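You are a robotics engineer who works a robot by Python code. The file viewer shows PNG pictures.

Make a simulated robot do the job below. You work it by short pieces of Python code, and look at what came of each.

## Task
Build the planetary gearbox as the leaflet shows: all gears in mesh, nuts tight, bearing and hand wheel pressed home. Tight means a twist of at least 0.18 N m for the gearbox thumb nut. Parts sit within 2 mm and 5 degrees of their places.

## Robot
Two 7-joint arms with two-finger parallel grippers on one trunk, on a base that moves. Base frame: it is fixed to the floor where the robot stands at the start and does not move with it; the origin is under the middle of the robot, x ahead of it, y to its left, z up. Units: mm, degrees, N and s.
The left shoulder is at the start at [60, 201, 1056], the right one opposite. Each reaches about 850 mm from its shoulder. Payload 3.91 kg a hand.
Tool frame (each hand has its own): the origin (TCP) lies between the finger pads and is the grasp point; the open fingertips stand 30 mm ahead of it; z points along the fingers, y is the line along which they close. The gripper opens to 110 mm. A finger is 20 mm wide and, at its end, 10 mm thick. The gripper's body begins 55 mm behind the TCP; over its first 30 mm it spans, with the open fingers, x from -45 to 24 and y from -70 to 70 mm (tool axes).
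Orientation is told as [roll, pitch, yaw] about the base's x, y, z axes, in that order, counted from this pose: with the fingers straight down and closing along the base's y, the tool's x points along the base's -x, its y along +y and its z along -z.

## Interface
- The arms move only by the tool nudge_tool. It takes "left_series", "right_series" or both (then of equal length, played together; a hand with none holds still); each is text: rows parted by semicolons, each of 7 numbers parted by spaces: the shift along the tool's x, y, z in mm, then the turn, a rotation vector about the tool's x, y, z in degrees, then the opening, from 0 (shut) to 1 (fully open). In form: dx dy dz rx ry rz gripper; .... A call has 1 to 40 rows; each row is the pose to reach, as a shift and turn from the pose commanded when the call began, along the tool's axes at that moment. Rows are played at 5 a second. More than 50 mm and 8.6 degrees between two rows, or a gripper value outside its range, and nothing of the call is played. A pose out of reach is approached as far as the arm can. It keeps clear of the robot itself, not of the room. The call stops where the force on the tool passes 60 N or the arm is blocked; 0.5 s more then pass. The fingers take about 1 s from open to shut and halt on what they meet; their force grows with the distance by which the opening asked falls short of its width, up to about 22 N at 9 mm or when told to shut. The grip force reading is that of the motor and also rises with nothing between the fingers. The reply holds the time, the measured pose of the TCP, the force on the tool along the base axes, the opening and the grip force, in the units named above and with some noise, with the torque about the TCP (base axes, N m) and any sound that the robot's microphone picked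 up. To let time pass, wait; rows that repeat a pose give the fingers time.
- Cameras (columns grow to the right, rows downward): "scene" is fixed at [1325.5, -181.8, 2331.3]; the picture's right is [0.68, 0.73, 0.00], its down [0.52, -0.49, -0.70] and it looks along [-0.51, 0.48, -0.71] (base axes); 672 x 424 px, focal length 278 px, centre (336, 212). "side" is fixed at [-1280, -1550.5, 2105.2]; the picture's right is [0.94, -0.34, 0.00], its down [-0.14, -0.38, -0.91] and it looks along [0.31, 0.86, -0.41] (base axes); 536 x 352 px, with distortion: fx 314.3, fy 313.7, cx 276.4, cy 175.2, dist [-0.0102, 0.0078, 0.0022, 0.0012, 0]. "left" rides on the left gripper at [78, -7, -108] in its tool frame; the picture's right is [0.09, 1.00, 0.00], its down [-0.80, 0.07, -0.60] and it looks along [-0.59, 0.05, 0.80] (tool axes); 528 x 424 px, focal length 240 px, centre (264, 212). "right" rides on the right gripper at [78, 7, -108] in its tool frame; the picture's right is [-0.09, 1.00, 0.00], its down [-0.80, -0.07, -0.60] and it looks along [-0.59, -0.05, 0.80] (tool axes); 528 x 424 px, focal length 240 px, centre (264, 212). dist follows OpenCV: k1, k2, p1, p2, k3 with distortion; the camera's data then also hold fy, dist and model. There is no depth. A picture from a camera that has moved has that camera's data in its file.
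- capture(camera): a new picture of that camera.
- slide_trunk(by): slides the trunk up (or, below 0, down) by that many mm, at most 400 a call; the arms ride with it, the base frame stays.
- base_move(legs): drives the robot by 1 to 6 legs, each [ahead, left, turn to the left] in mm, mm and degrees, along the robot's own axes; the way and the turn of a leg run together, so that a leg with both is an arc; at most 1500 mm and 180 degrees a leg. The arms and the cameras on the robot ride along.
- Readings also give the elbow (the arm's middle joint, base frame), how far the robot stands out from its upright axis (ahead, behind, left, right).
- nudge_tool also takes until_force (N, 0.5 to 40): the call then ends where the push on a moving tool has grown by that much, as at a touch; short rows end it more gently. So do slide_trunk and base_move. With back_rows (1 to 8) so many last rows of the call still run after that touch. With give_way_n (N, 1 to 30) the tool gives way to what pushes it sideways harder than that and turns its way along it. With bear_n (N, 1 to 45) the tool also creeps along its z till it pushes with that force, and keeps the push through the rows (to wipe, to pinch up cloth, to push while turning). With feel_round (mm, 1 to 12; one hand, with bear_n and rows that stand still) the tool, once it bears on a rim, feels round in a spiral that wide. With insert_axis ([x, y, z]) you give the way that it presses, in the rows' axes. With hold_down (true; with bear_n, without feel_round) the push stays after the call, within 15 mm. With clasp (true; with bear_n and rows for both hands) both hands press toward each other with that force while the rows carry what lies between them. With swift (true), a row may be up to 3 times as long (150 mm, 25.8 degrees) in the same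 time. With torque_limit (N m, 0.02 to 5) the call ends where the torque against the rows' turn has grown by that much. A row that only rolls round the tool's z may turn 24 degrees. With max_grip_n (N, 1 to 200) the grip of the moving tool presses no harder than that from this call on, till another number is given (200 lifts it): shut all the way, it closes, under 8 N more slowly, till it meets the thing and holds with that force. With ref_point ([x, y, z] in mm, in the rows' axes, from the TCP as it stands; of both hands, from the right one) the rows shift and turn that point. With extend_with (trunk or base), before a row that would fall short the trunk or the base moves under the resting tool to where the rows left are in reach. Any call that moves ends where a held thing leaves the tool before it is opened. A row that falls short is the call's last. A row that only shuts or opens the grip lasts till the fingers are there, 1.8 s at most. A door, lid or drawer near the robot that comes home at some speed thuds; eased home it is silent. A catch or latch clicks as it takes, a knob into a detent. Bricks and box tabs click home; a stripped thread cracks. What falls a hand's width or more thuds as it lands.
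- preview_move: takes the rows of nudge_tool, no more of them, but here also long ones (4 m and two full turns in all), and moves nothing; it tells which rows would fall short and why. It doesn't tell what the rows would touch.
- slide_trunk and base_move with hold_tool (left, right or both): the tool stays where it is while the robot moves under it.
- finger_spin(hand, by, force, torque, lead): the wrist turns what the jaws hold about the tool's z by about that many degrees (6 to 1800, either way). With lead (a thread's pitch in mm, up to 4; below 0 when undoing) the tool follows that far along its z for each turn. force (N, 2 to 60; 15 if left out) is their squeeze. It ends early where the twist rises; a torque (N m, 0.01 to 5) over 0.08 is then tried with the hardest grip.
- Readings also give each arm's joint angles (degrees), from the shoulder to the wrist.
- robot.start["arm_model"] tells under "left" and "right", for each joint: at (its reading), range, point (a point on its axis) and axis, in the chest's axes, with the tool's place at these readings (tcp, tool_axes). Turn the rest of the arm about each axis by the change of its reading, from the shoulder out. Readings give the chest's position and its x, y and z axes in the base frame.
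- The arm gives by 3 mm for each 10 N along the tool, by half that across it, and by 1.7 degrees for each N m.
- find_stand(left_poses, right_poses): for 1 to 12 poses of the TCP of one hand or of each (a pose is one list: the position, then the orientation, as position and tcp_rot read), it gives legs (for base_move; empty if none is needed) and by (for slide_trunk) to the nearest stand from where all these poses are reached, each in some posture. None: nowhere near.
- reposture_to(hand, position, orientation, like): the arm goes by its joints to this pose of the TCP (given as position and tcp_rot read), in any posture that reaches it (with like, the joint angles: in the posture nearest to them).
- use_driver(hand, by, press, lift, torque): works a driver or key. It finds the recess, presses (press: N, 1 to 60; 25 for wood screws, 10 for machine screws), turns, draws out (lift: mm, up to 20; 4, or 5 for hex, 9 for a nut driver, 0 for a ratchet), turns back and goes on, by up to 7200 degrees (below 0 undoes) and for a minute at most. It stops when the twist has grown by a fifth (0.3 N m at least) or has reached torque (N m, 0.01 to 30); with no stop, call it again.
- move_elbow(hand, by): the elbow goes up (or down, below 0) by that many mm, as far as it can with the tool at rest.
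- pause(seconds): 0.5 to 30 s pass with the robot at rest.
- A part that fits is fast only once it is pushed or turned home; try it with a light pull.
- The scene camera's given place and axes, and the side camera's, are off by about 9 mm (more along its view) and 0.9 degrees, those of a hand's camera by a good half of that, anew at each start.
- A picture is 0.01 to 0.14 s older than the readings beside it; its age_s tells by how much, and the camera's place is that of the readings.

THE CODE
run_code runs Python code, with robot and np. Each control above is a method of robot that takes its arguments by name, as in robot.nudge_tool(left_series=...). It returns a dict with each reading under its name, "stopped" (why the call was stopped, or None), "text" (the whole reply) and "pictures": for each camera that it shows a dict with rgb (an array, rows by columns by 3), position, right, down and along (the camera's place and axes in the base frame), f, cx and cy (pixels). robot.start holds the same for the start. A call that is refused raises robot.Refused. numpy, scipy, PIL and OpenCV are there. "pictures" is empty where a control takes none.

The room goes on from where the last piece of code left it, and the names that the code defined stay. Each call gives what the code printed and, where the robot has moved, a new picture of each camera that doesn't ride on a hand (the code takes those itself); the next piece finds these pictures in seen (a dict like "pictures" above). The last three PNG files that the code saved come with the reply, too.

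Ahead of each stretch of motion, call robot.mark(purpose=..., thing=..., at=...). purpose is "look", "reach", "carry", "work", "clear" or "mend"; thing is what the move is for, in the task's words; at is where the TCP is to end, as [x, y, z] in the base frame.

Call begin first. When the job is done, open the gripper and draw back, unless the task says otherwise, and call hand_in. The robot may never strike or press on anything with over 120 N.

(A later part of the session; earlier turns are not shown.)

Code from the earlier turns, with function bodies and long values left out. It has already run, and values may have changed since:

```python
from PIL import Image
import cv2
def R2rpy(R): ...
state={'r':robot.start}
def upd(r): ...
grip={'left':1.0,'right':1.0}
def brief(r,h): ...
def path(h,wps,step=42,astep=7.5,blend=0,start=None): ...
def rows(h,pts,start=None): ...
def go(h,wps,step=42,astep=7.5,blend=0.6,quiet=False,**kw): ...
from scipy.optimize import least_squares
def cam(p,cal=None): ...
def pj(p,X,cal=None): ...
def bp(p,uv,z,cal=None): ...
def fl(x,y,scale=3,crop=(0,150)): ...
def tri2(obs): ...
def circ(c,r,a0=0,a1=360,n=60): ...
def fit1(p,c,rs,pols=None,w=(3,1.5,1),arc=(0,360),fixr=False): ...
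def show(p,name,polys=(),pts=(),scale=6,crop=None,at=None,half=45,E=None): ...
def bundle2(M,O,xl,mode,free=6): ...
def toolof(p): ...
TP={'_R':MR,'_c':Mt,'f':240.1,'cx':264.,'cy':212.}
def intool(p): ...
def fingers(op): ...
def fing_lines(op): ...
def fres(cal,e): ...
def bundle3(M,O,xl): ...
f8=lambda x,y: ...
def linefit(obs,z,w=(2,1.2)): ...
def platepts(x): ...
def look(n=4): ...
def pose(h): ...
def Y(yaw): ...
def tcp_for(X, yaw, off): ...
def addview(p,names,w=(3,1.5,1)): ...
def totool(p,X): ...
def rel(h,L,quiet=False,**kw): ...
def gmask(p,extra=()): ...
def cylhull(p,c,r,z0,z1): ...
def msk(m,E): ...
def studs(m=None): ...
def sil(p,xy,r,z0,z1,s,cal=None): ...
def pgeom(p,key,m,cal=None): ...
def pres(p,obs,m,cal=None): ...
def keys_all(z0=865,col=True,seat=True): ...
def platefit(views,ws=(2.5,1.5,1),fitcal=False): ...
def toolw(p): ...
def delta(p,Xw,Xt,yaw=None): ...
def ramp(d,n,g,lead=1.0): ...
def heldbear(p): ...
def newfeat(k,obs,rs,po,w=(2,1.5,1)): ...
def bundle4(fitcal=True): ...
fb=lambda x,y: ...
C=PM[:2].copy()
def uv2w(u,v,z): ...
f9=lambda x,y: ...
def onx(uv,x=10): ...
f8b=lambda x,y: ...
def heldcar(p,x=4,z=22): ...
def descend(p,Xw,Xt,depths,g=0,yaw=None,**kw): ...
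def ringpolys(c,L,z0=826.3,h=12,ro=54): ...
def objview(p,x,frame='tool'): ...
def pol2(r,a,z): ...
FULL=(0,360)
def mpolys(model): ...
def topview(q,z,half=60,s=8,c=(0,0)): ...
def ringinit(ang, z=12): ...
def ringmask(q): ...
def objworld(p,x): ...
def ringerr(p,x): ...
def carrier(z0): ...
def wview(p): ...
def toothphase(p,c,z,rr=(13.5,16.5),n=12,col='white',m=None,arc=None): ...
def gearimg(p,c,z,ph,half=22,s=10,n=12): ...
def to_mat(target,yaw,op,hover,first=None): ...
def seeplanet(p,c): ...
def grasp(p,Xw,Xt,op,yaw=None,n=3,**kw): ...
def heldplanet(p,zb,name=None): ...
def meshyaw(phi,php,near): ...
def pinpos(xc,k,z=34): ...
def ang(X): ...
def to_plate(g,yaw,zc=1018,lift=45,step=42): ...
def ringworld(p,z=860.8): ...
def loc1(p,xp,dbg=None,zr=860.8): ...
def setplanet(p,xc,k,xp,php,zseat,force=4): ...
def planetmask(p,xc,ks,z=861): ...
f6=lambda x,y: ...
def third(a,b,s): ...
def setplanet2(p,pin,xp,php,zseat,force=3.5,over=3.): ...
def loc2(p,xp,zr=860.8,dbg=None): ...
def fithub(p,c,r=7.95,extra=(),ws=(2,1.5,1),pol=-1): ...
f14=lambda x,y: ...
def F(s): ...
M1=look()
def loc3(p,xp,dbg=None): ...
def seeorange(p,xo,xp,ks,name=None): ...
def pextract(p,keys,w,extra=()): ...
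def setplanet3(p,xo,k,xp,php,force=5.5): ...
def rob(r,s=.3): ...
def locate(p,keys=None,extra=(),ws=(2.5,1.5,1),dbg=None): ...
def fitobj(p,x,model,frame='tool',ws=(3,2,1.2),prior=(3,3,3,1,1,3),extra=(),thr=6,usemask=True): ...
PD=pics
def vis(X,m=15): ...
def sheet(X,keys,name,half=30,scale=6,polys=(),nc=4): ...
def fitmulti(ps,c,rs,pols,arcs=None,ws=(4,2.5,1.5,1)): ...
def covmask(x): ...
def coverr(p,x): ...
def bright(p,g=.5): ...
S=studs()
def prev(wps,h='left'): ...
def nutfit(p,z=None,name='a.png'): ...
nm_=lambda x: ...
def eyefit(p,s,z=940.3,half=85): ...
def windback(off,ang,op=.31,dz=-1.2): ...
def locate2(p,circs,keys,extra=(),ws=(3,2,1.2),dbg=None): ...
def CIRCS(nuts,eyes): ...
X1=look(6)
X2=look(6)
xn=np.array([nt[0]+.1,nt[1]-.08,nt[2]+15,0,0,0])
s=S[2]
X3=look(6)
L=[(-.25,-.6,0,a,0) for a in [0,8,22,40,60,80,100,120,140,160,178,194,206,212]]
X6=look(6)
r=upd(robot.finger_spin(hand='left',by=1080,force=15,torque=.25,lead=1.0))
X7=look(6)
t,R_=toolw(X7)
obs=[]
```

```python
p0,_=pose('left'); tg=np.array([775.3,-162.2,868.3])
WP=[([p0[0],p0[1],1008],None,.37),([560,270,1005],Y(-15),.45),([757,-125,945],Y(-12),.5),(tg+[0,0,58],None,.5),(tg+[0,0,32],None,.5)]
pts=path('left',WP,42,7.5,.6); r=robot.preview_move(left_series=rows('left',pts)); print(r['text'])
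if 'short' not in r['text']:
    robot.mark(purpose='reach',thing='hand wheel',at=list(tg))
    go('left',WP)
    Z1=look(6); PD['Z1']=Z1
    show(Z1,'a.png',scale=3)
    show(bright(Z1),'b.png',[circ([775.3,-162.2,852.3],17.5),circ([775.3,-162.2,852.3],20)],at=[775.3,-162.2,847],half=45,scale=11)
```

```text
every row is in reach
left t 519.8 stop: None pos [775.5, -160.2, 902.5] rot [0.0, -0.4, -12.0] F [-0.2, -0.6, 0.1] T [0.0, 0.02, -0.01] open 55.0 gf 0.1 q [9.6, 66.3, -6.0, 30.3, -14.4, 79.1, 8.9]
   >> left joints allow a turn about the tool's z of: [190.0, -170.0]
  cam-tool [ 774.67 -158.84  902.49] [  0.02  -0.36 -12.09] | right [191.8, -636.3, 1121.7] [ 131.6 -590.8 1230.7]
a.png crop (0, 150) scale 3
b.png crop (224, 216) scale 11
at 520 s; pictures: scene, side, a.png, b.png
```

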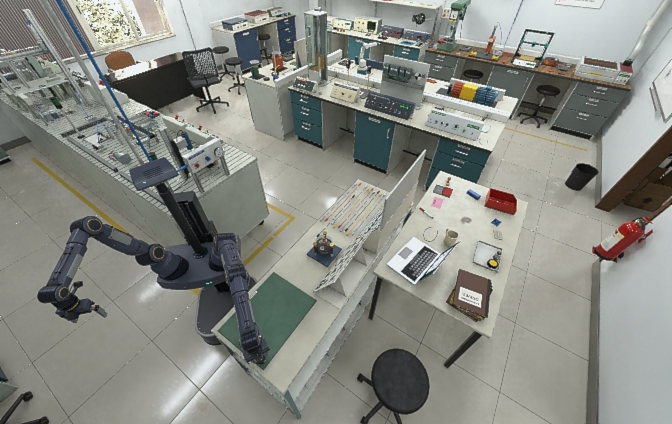

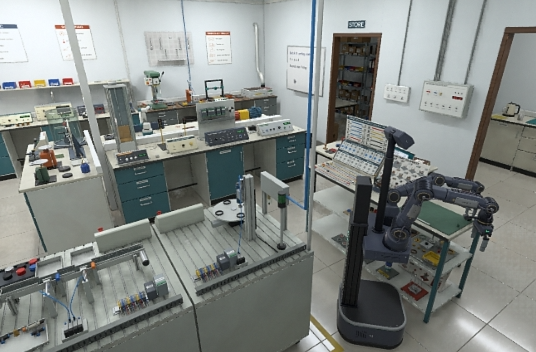

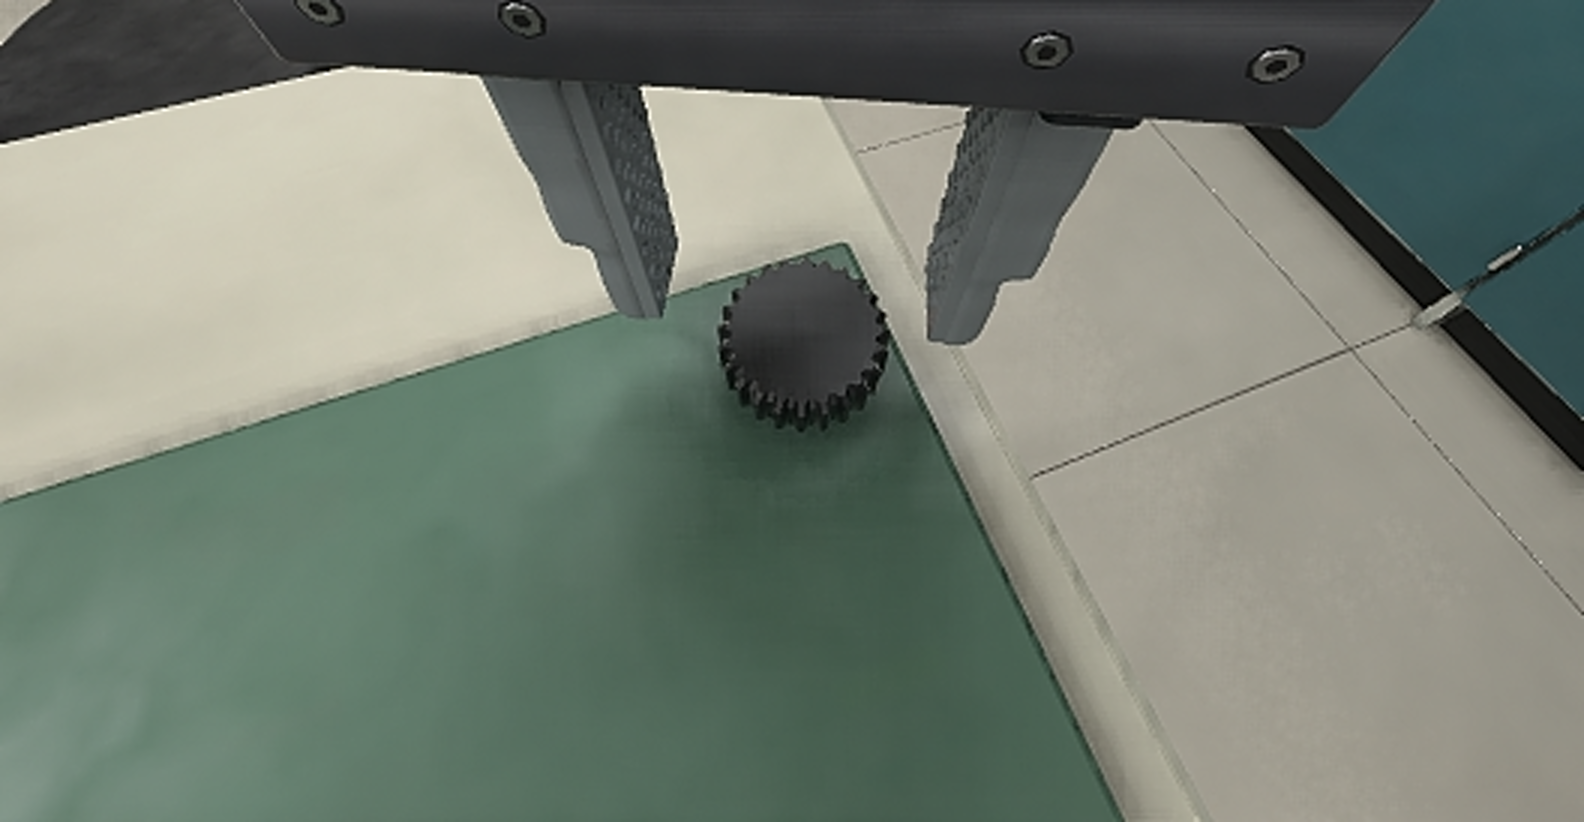

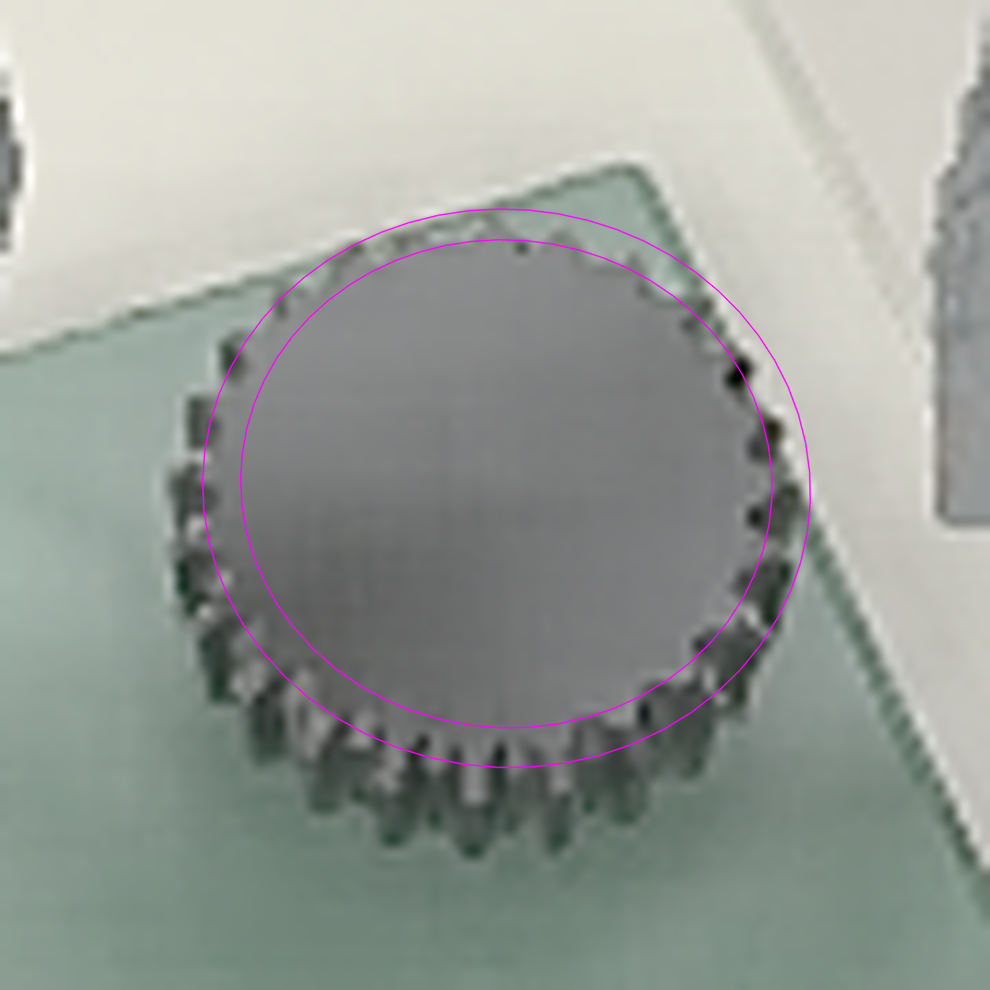

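```python
def circfit(p,pts,z,scale,crop):
    W_=np.array([bp(p,fl(x,y,scale,crop),z) for x,y in pts])
    s_=least_squares(lambda x:np.linalg.norm(W_[:,:2]-x[:2],axis=1)-x[2],[*W_[:,:2].mean(0),18]); print(s_.x,s_.fun.round(1)); return s_.x
cw=circfit(Z1,[(215,495),(748,515),(752,445),(728,378),(738,582),(697,645),(640,705),(580,728),(500,748),(425,738),(520,252),(290,308),(245,360),(215,425),(688,322),(640,290)],852.3,11,(224,216))
print(tri2([(Z1,pj(Z1,[*cw[:2],852.3])),(X1,pj(X1,[774.3,-161.7,852])),(X2,pj(X2,[775.9,-162.2,852])),(M1,pj(M1,[773.6,-161.0,852]))]))
grasp(Z1,[cw[0],cw[1],852.3],[0.2,0,15.5],.5,yaw=-12)
Z2=look(8); PD['Z2']=Z2
t,R_=toolw(Z2); zt=(t[2]+state['r']['left_position'][2])/2-852.3; print(zt)
q=intool(bright(Z2)); show(q,'a.png',[circ([0,0,zt],17.7)],at=[0,0,zt+5],half=50,scale=10)
```

```text
[ 774.88 -160.51   17.97] [-0.4 -0.4  0.2  0.3 -0.  -0.2  0.3 -0.1  0.2 -0.1 -0.6  0.2  0.2  0.2
  0.4 -0. ]
[ 775.49 -161.3   851.05]
  d [-0.54 -1.6  34.69  0.02  0.36 -0.09]
left t 522.4 stop: None pos [777.6, -161.9, 866.5] rot [0.1, -0.1, -11.9] F [-0.5, -1.3, 1.6] T [-0.04, 0.04, 0.0] open 40.6 gf 21.9 q [10.5, 70.1, -6.1, 29.0, -14.3, 76.8, 9.0]
   >> left joints allow a turn about the tool's z of: [190.0, -170.0]
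  cam-tool [ 778.11 -162.9   866.54] [  0.08  -0.09 -12.08] | right [191.7, -636.4, 1121.7] [ 131.4 -590.9 1230.6]
14.218281750932874
a.png crop (215, 187) scale 10
at 522 s; pictures: scene, side, a.png
```

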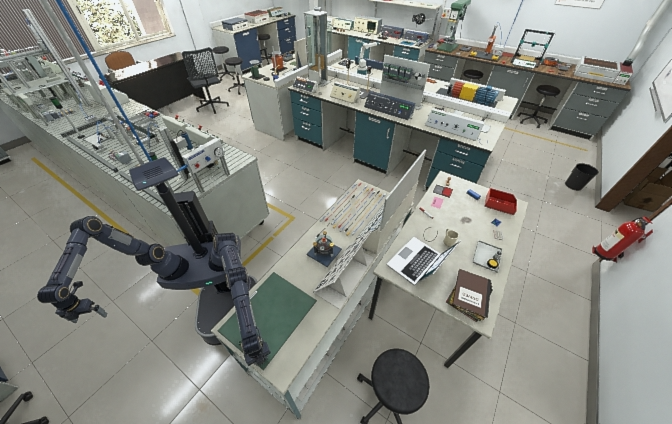

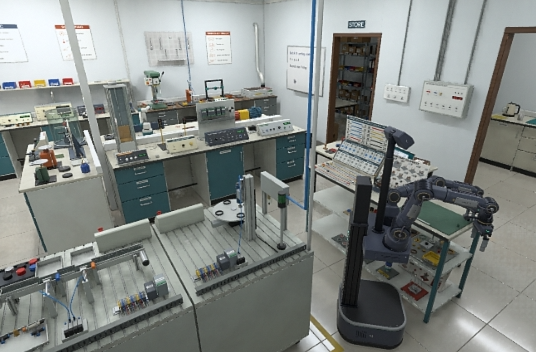

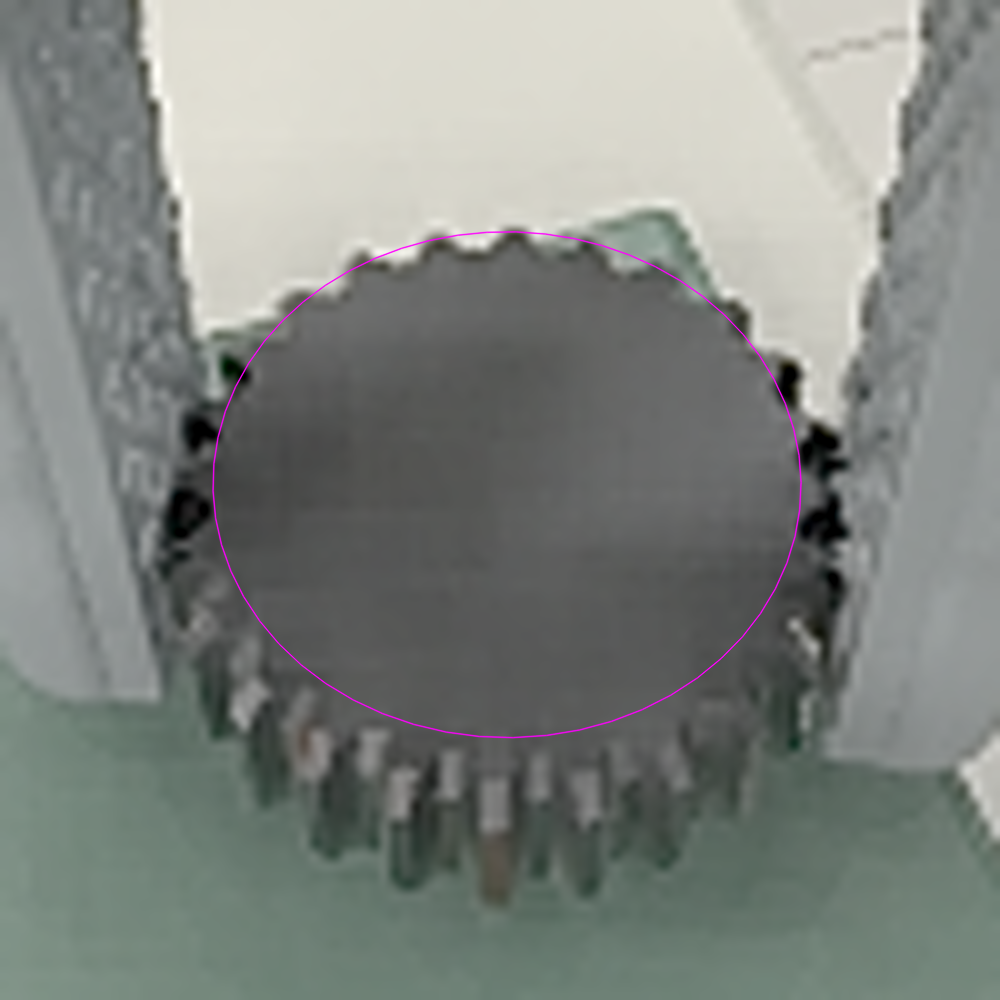

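```python
PW=[(480,250),(410,260),(340,292),(552,255),(618,272),(245,378),(215,432),(210,510),(800,455),(802,520),(780,392),(450,757),(540,760),(372,735),(625,745),(300,700)]
for z in (13.2,14.2,15.2,16.2): print(z,end=' '); circfit(intool(Z2),PW,z,10,(215,187))
# side view: top face and hub foot in X1 / X2
for k in ('X1','X2'):
    p=PD[k]; q=np.array([528,424])-pj(p,[773,-160,842]); print(k,int(q[0]-48),int(q[1]-48))
q=np.array([528,424])-pj(X1,[773,-160,842]); cr=(int(q[0]-48),int(q[1]-48))
top=[(385,192),(445,197),(510,222),(562,250),(612,285),(648,325),(680,370),(688,420),(668,470),(560,490),(500,483),(440,465),(385,437),(335,397),(292,357),(272,315),(268,280),(278,238),(330,200)]
foot=[(208,450),(222,492),(258,528),(305,557),(355,573),(395,572)]
for z in (850.3,851.3,852.3,853.3):
    print(z,end=' '); c_=circfit(X1,top,z,8,cr)
    W_=np.array([bp(X1,fl(x,y,8,cr),826.6) for x,y in foot]); print('    foot r',np.linalg.norm(W_[:,:2]-c_[:2],axis=1))
```

```text
13.2 [ 2.1  -0.09 17.7 ] [-0.1  0.1 -0.  -0.3 -0.3  0.1  0.3 -0.2  0.1 -0.1  0.4 -0.2 -0.2 -0.1
  0.1  0.3]
14.2 [ 1.5  -0.04 17.84] [-0.1  0.1 -0.  -0.3 -0.3  0.1  0.3 -0.2  0.1 -0.1  0.4 -0.2 -0.2 -0.1
  0.1  0.3]
15.2 [ 0.91  0.01 17.99] [-0.1  0.1 -0.  -0.3 -0.3  0.1  0.3 -0.2  0.1 -0.1  0.4 -0.2 -0.2 -0.1
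  0.1  0.3]
16.2 [ 0.31  0.06 18.13] [-0.1  0.1 -0.  -0.3 -0.3  0.1  0.3 -0.2  0.1 -0.1  0.4 -0.2 -0.2 -0.1
  0.1  0.3]
X1 387 172
X2 411 146
850.3 [ 776.44 -160.45   18.02] [ 0.   0.1 -0.6 -0.7 -0.3 -0.3  0.5  0.7  1.  -0.5 -0.5 -0.4 -0.3 -0.4
  0.4  0.3  0.2  0.3  0.2]
    foot r [13.01 13.72 13.57 13.51 13.39 12.89]
851.3 [ 775.38 -160.96   17.9 ] [ 0.   0.1 -0.6 -0.7 -0.3 -0.3  0.5  0.7  1.  -0.5 -0.5 -0.4 -0.3 -0.4
  0.4  0.3  0.2  0.3  0.2]
    foot r [12.24 12.65 12.39 12.38 12.48 12.26]
852.3 [ 774.31 -161.47   17.78] [ 0.   0.1 -0.6 -0.7 -0.3 -0.3  0.5  0.7  1.  -0.4 -0.5 -0.4 -0.3 -0.4
  0.4  0.3  0.2  0.3  0.2]
    foot r [11.53 11.6  11.21 11.27 11.61 11.72]
853.3 [ 773.24 -161.98   17.66] [ 0.   0.1 -0.6 -0.7 -0.3 -0.3  0.5  0.7  1.  -0.4 -0.5 -0.4 -0.3 -0.4
  0.4  0.3  0.2  0.3  0.2]
    foot r [10.9  10.58 10.03 10.17 10.8  11.27]
at 522 s; pictures: none, as the robot has not moved
```

```python
xh=np.array([0.95,0.0,40.2,0,0,0])
g=tcp_for([490.7,504.6,978],-5,xh[:3]); print(g)
p0,_=pose('left')
WP=[(p0+[0,0,42],None,0),([650,110,1020],Y(-9),0),([g[0],g[1],1033],Y(-5),0),(g,None,0)]
pts=path('left',WP,42,7.5,.6); r=robot.preview_move(left_series=rows('left',pts)); print(r['text'])
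assert 'short' not in r['text']
robot.mark(purpose='carry',thing='hand wheel',at=[491.6,504.5,1000])
go('left',WP)
Z3=look(8); PD['Z3']=Z3
wm_=lambda x:[cylhull(TP,x[:2],21.5,x[2]-25,x[2]-11),cylhull(TP,x[:2],13,x[2]-12,x[2])]
NC=[([*S[i],955.3],3.55,0,'near') for i in range(3)]
locate2(Z3,NC+[([490.7,504.6,950.3],17,0,'near')],[('edge',i) for i in range(4)]+[('tip',i) for i in range(3)],extra=wm_(xh),dbg='a.png')
o=objworld(Z3,xh)[0]; print(o,R2rpy(toolw(Z3)[1]))
show(intool(bright(Z3)),'b.png',[circ([.95,0,15.15],18)],at=[0,0,19.2],half=50,scale=10)
```

```text
[ 491.65  504.52 1018.2 ]
every row is in reach
left t 527.6 stop: None pos [489.7, 504.6, 1019.6] rot [0.2, 0.1, -5.0] F [-0.4, -0.2, 0.5] T [-0.03, 0.0, -0.03] open 40.6 gf 22.1 q [78.4, 31.7, -17.6, 46.9, 9.7, 82.2, -65.7]
   >> left joints allow a turn about the tool's z of: [110.0, -250.0]
  cam-tool [ 488.94  505.29 1019.39] [ 0.3   0.18 -4.93] | right [195.0, -634.4, 1124.0] [ 130.8 -588.7 1231. ]
  locate2 [ 0.76 -1.68  0.66 -0.01 -0.14  0.09] sd [0.1  0.11 0.08] [(14, 0.39), (16, 0.46), (16, 0.32), (54, 0.7)]
a.png crop (0, 150) scale 3
[489.01 504.   980.05] [ 0.3   0.04 -4.84]
b.png crop (215, 187) scale 10
at 528 s; pictures: scene, side, a.png, b.png
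```

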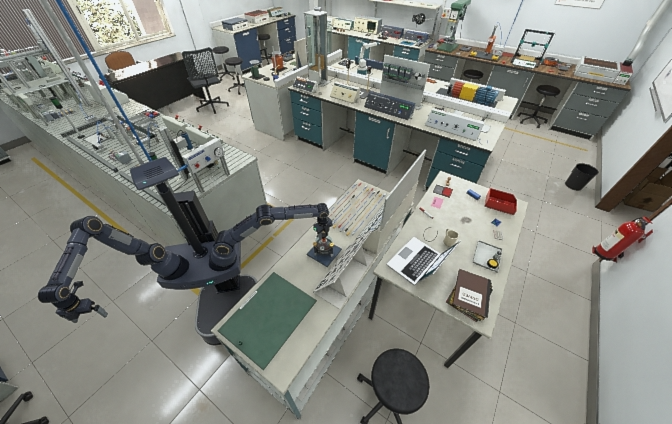

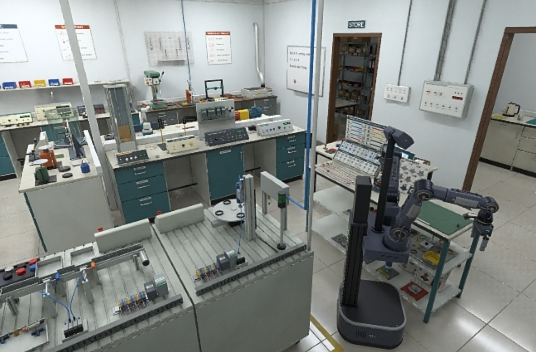

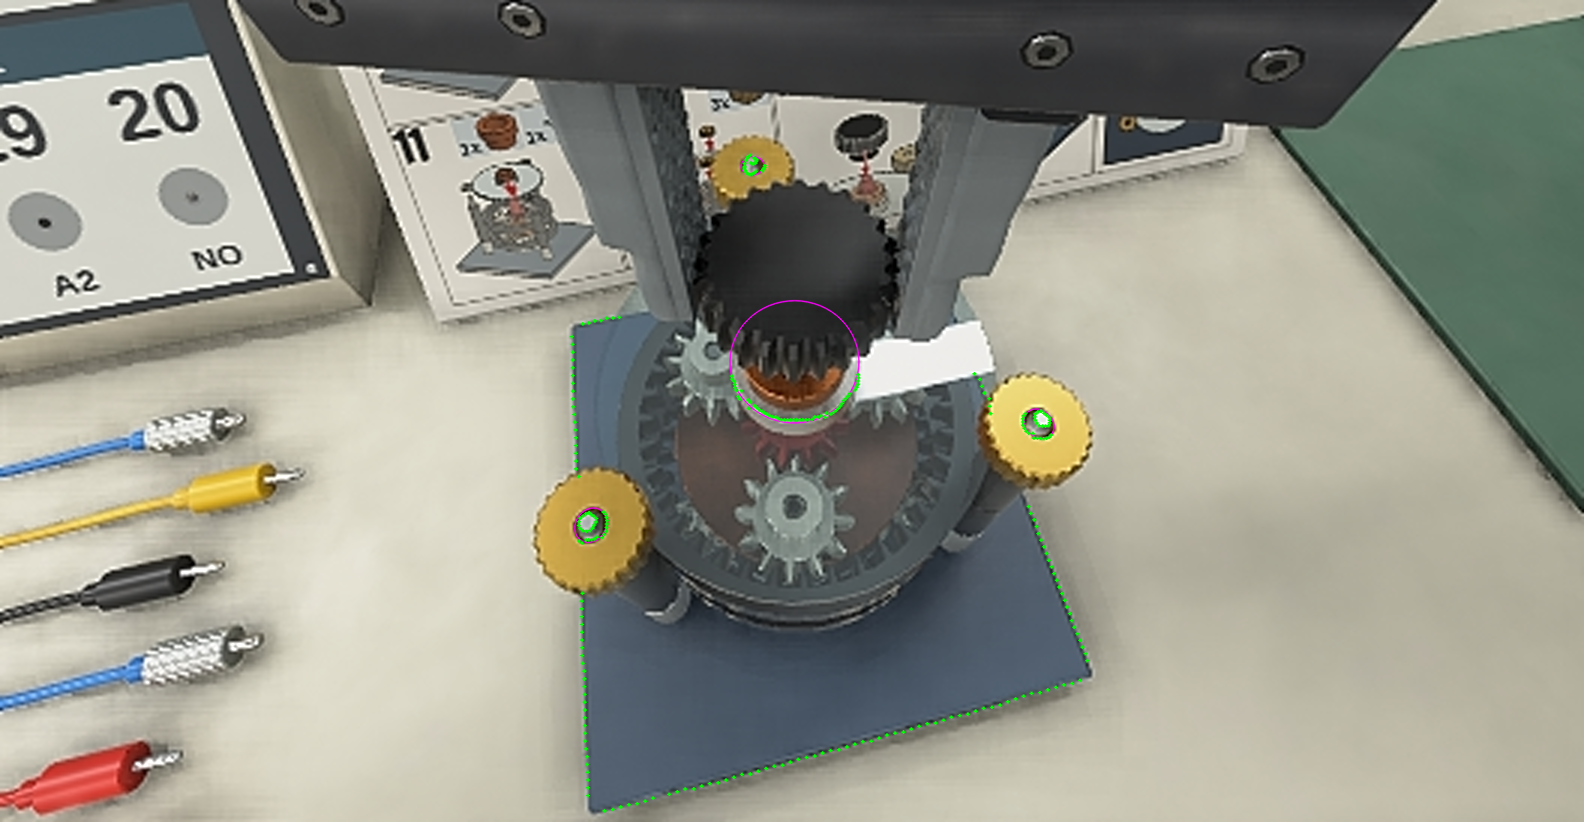

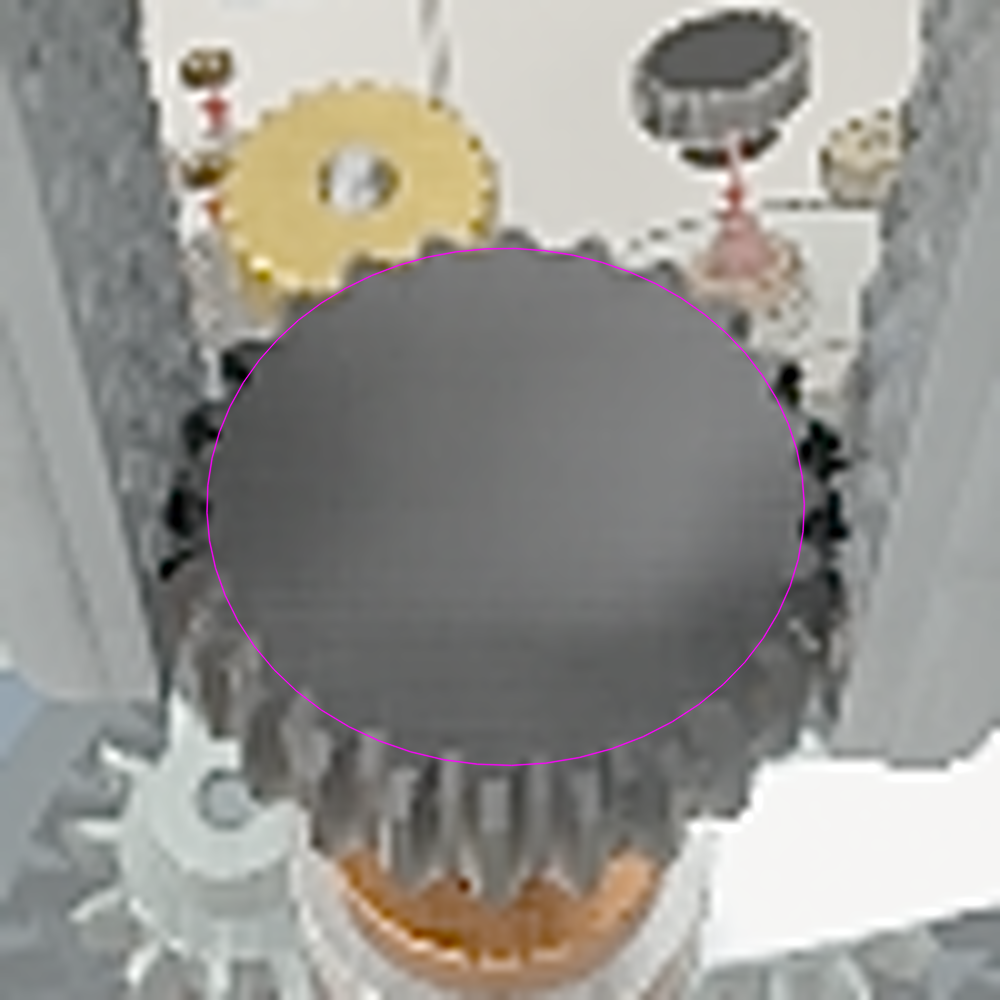

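```python
obs=[]
for k in ['U6','V3','V5','V7','W3','W4','W5','W7','X7']:
    p=PD[k]; R_,c_,f_=cam(p); az=np.degrees(np.arctan2(*(c_[:2]-C[:2])[::-1]))
    try:
        c,r_,e=fit1(p,[490.8,504.5,970.3],[4.6],[0],w=(2,1.2),arc=(az+80,az+280)); print(k,c,r_,round(e,2)); obs.append((p,pj(p,c)))
    except Exception as ex: print(k,ex)
sp=tri2(obs); print(sp)
sheet(sp,['U6','V3','V5','V7','W3','W5','W7','X7'],'a.png',half=20,scale=9,polys=[circ(sp,4.0),circ(sp-[0,0,1],5)])
locate2(Z3,NC,[('edge',i) for i in range(4)],extra=wm_(xh)); print(objworld(Z3,xh)[0])
locate2(Z3,[([*S[i],955.3],12.45,0,'far') for i in range(3)],[('edge',i) for i in range(4)],extra=wm_(xh)); print(objworld(Z3,xh)[0])
locate2(Z3,[([*S[i],958.4],1.85,-1,FULL) for i in range(3)],[('edge',i) for i in range(4)],extra=wm_(xh),ws=(2,1.2,1)); print(objworld(Z3,xh)[0])
```

```text
U6 [491.39 504.78 970.3 ] [4.92] 0.11
V3 [490.56 504.81 970.3 ] [4.86] 0.1
V5 [491.12 504.58 970.3 ] [5.01] 0.1
V7 [490.98 504.71 970.3 ] [4.98] 0.29
W3 [490.43 505.39 970.3 ] [4.5] 0.23
W4 [490.76 505.55 970.3 ] [4.35] 0.25
W5 [490.59 505.46 970.3 ] [4.48] 0.26
W7 [491.45 504.73 970.3 ] [4.94] 0.1
X7 [491.58 505.25 970.3 ] [4.5] 0.44
[490.91 504.95 970.81]
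  locate2 [ 0.77 -1.48  0.65 -0.04 -0.14  0.1 ] sd [0.14 0.14 0.1 ] [(14, 0.37), (16, 0.33), (16, 0.46)]
[489.02 504.13 980.04]
  locate2 [ 1.64 -1.91  0.9   0.03  0.01  0.09] sd [0.15 0.15 0.09] [(32, 0.33), (56, 0.31), (50, 0.38)]
[489.5  503.89 980.08]
  locate2 [ 0.82 -1.75  0.65  0.01 -0.14  0.04] sd [0.11 0.12 0.09] [(12, 0.37), (18, 0.08), (16, 0.11)]
[489.06 503.92 980.03]
at 528 s; pictures: a.png
```

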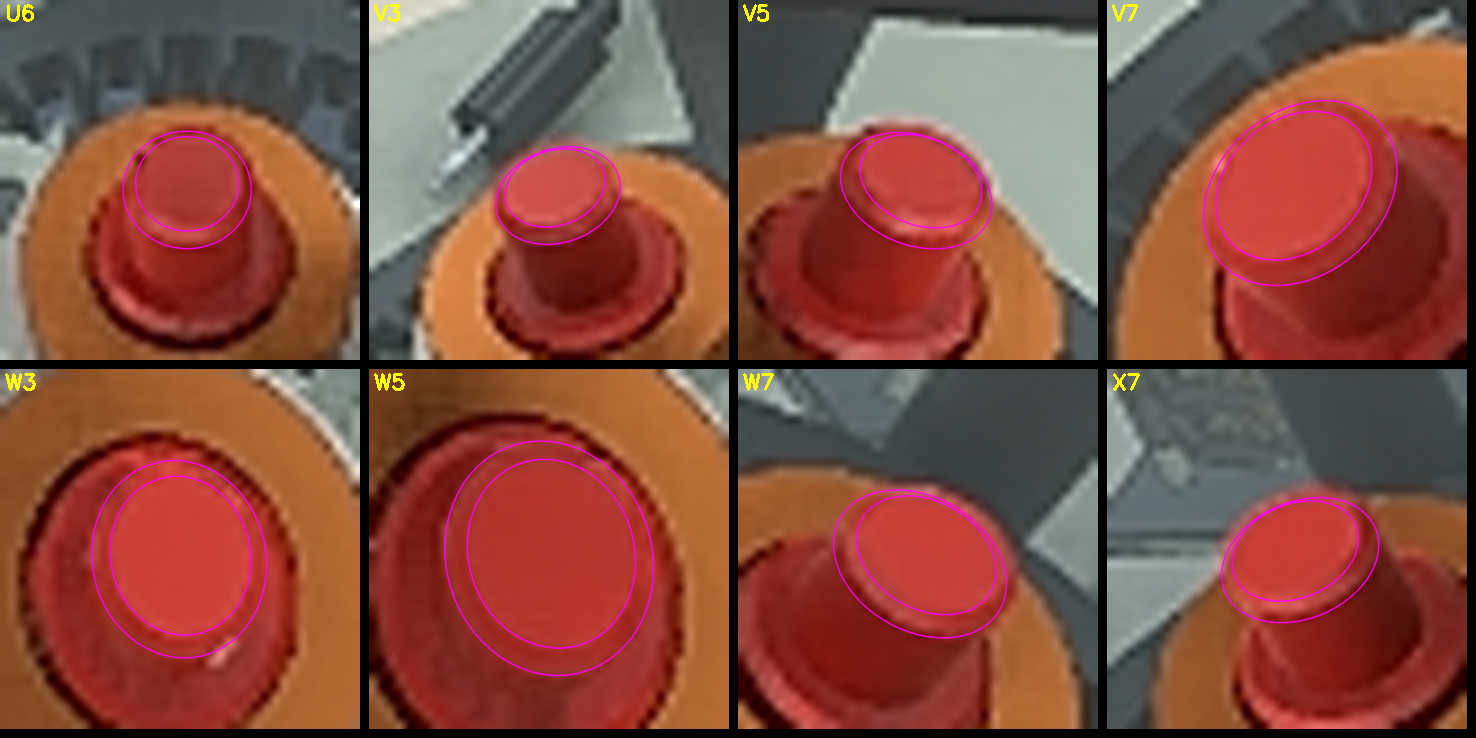

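```python
SP=np.array([490.9,504.75])
TIPS=[([*S[i],958.4],1.85,-1,FULL) for i in range(3)]
descend(Z3,SP,xh[:3],[3,6.3],yaw=-4.9)
Z4=look(8); PD['Z4']=Z4
locate2(Z4,NC,[('edge',i) for i in range(4)],extra=wm_(xh)); o1=objworld(Z4,xh)[0]
locate2(Z4,TIPS,[('edge',i) for i in range(4)],extra=wm_(xh),ws=(2,1.2,1),dbg='a.png'); o=objworld(Z4,xh)[0]; print(o1,o,o[:2]-SP,R2rpy(toolw(Z4)[1]))
if np.linalg.norm(o[:2]-SP)<1.2 and np.linalg.norm(o-o1)<.6:
    descend(Z4,SP,xh[:3],[1.5,3,4.5,6,8,10,12,14,16,18],yaw=-4.9,until_force=5)
    Z5=look(8); PD['Z5']=Z5
    locate2(Z5,NC,[('edge',i) for i in range(4)],extra=wm_(xh),dbg='a.png'); print(objworld(Z5,xh)[0],R2rpy(toolw(Z5)[1]))
    show(intool(bright(Z5)),'b.png',[circ([.95,0,15.15],18)],at=[0,0,19.2],half=50,scale=10)
```

```text
first [-1.75  1.08  3.    0.16 -0.02  0.01  0.  ] last [-1.75  1.06  6.3   0.16 -0.02  0.01  0.  ]
left t 528.3 stop: None pos [491.4, 504.5, 1012.9] rot [-0.1, 0.5, -4.8] F [0.1, 0.4, -0.2] T [-0.01, 0.03, 0.02] open 40.6 gf 21.7 q [78.5, 32.6, -17.5, 46.5, 9.7, 82.3, -65.6]
   >> left joints allow a turn about the tool's z of: [110.0, -250.0]
  cam-tool [ 490.07  504.27 1012.7 ] [-0.17  0.65 -4.87] | right [195.1, -634.4, 1124.0] [ 130.8 -588.7 1231.1]
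  locate2 [ 0.96 -0.02  0.79 -0.07 -0.1  -0.03] sd [0.11 0.13 0.1 ] [(16, 0.22), (17, 0.17), (16, 0.34)]
  locate2 [ 0.69 -0.35  0.61 -0.01 -0.15 -0.01] sd [0.1  0.11 0.07] [(14, 0.11), (18, 0.12), (16, 0.11)]
a.png crop (0, 150) scale 3
[489.88 504.05 973.43] [489.74 503.88 973.32] [-1.16 -0.87] [-0.17  0.5  -4.87]
at 528 s; pictures: scene, side, a.png
```

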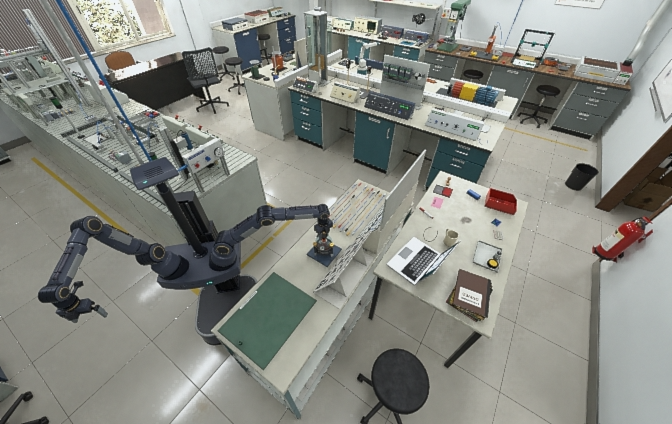

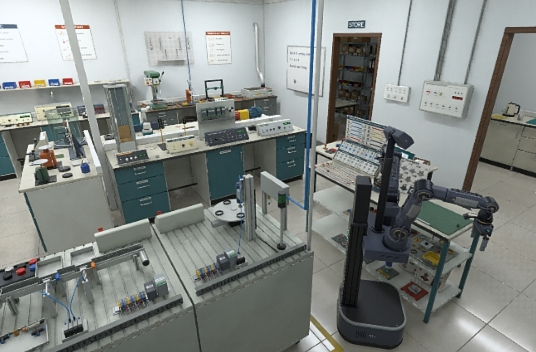

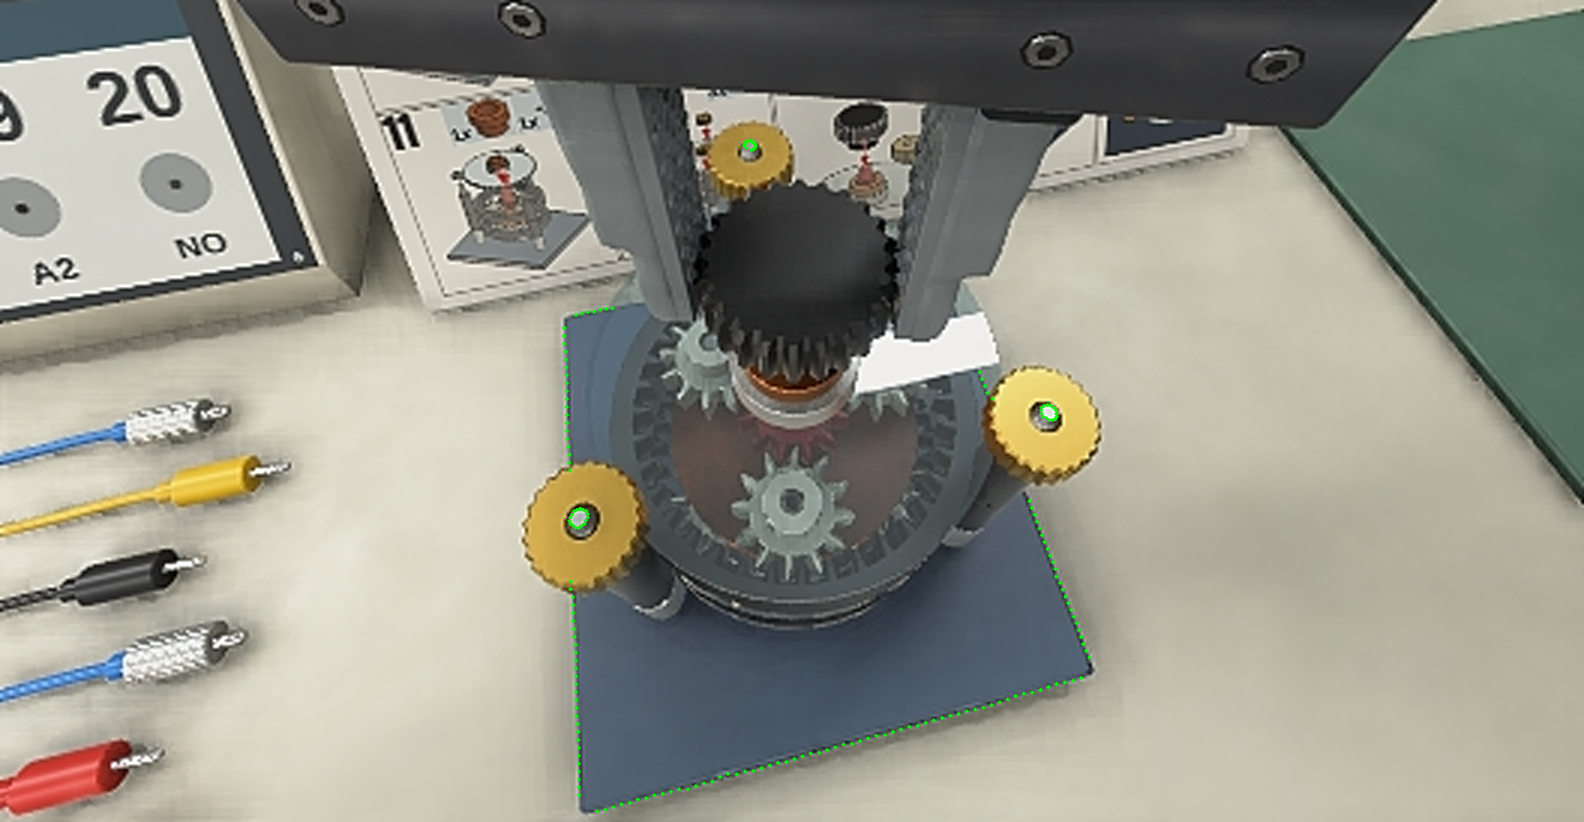

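```python
descend(Z4,SP+[-.1,-.1],xh[:3],[.6,1.4,2.5,4,6,8,10,12,14,16,18],yaw=-4.9,until_force=5)
Z5=look(8); PD['Z5']=Z5
locate2(Z5,TIPS,[('edge',i) for i in range(4)],extra=wm_(xh),ws=(3,2,1.2,1),dbg='a.png'); print(objworld(Z5,xh)[0],R2rpy(toolw(Z5)[1]))
show(intool(bright(Z5)),'b.png',[circ([.95,0,15.15],18)],at=[0,0,19.2],half=50,scale=10)
```

```text
first [-0.82  0.8   0.59 -0.08 -0.25  0.03  0.  ] last [-0.97  0.85 17.98 -0.08 -0.25  0.03  0.  ]
left t 531.0 stop: stopped in row 11 (left hand): the force on the tool changed by as much as was asked; the commanded pose now lies on the row's line, as far along as the tool got pos [492.5, 504.9, 999.9] rot [0.1, -0.1, -4.9] F [-0.3, 0.8, 0.3] T [0.01, 0.0, 0.01] open 40.6 gf 22.2 q [78.5, 33.0, -17.3, 48.2, 10.0, 79.6, -65.8]
   >> left joints allow a turn about the tool's z of: [110.0, -250.0]
   >> heard: snap
   >> stopped in row 11 (left hand): the force on the tool changed by as much as was asked; the commanded pose now lies on the row's line, as far along as the tool got
  cam-tool [492.4  505.17 998.62] [ 0.12 -0.08 -4.88] | right [195.0, -634.5, 1124.0] [ 130.8 -588.8 1231. ]
  locate2 [ 0.12 -0.83  1.7   0.02  0.01  0.01] sd [0.1  0.11 0.08] [(6, 0.18), (19, 0.1), (18, 0.19)]
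a.png crop (0, 150) scale 3
[491.62 504.58 960.11] [ 0.14 -0.07 -4.87]
b.png crop (215, 187) scale 10
at 531 s; pictures: scene, side, a.png, b.png
```

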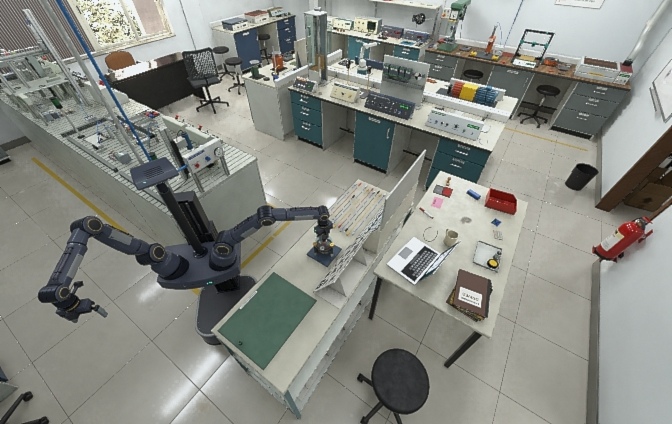

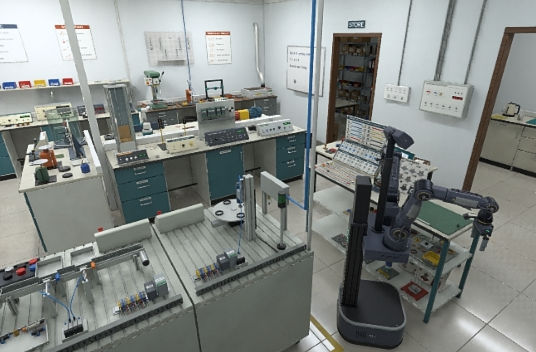

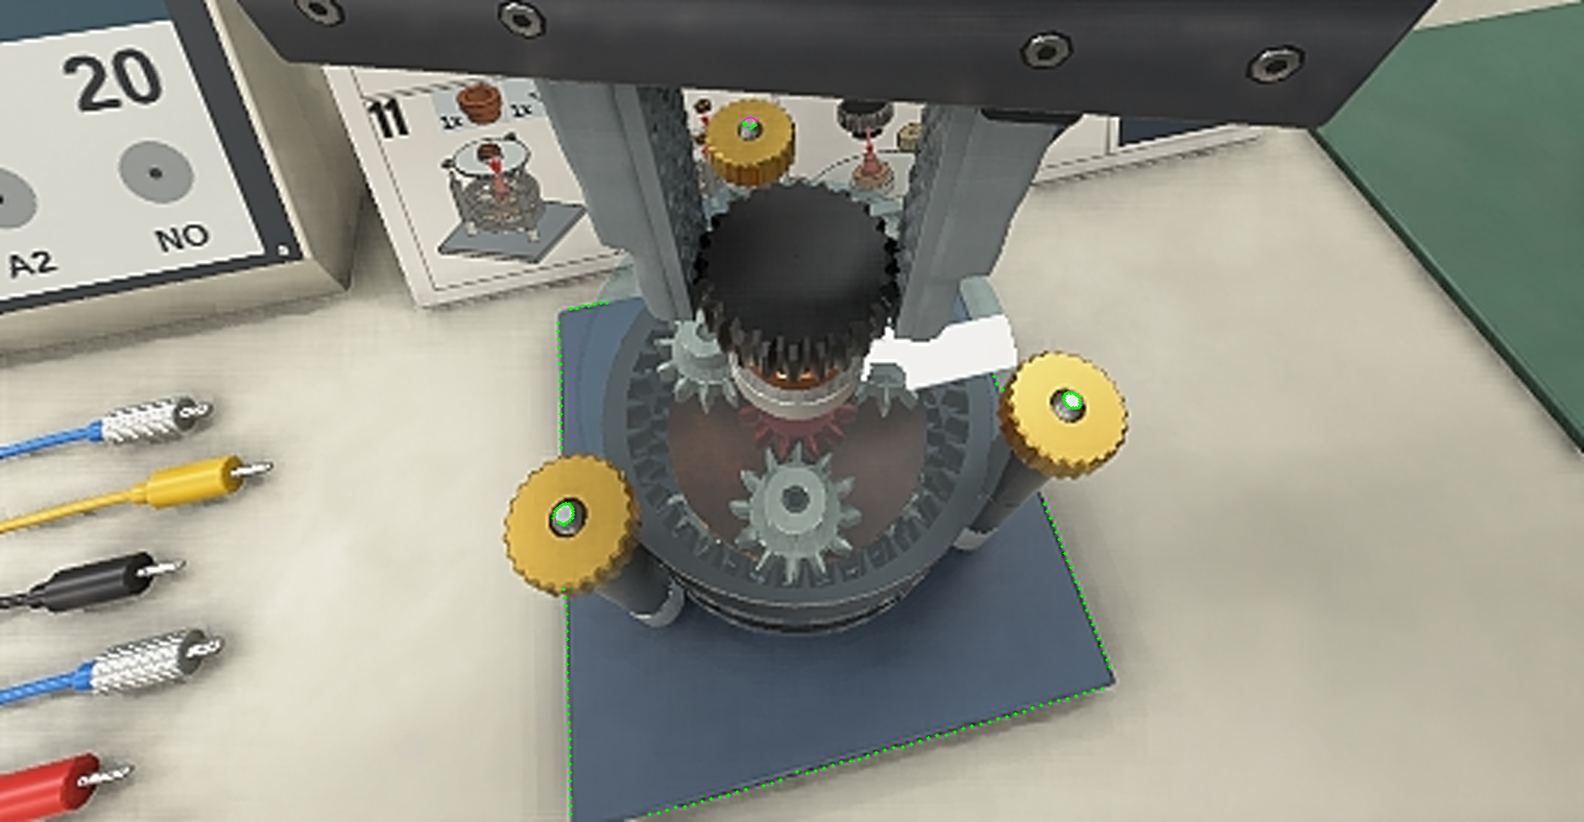

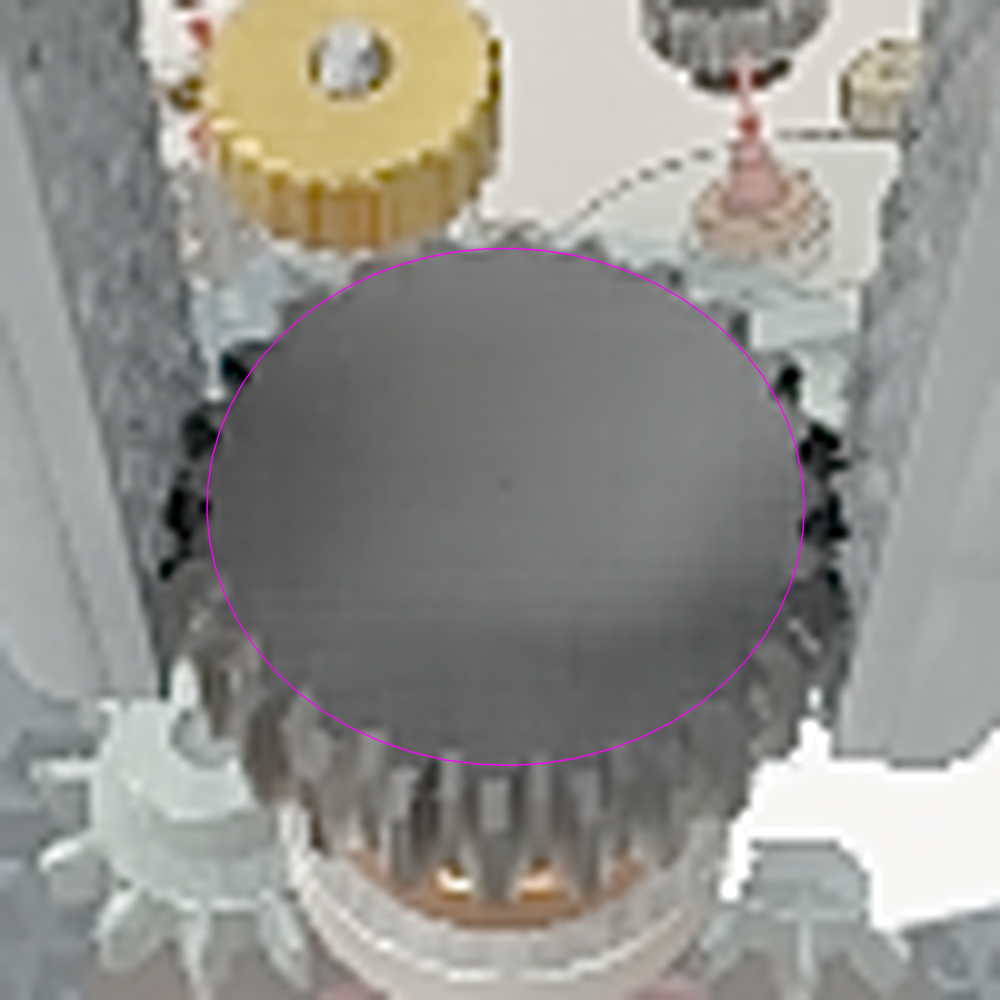

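```python
robot.mark(purpose='work',thing='hand wheel',at=[492,504.7,999])
r=rel('left',[(0,0,0,0,0)]*7,bear_n=15)
Z6=look(8); PD['Z6']=Z6
locate2(Z6,TIPS,[('edge',i) for i in range(4)],extra=wm_(xh),ws=(3,2,1.2,1)); print(objworld(Z6,xh)[0],R2rpy(toolw(Z6)[1]))
show(intool(bright(Z6)),'b.png',[circ([.95,0,15.15],18)],at=[0,0,19.2],half=50,scale=10)
ims=[show(p,None,[circ([490.8,504.5,910],11.8,100,260)],at=[490.8,504.5,925],half=36,scale=10) for p in (Z5,Z6)]
Image.fromarray(np.hstack([i[:710,:710] for i in ims])).save('a.png')
```

```text
left t 532.6 stop: None pos [492.1, 504.7, 999.8] rot [0.2, -0.2, -4.9] F [0.4, -0.9, 14.4] T [-0.05, 0.06, -0.01] open 40.6 gf 21.8 q [78.5, 33.0, -17.3, 48.4, 10.1, 79.3, -65.9]
   >> left joints allow a turn about the tool's z of: [110.0, -250.0]
  cam-tool [491.35 504.98 999.  ] [ 0.38 -0.18 -4.93] | right [194.4, -636.5, 1122.8] [ 130.  -592.  1231.4]
  locate2 [ 0.52 -0.8   1.24  0.   -0.07  0.01] sd [0.09 0.1  0.08] [(20, 0.1), (18, 0.12)]
[491.26 504.52 960.13] [ 0.38 -0.25 -4.92]
b.png crop (215, 187) scale 10
at 533 s; pictures: scene, side, b.png, a.png
```

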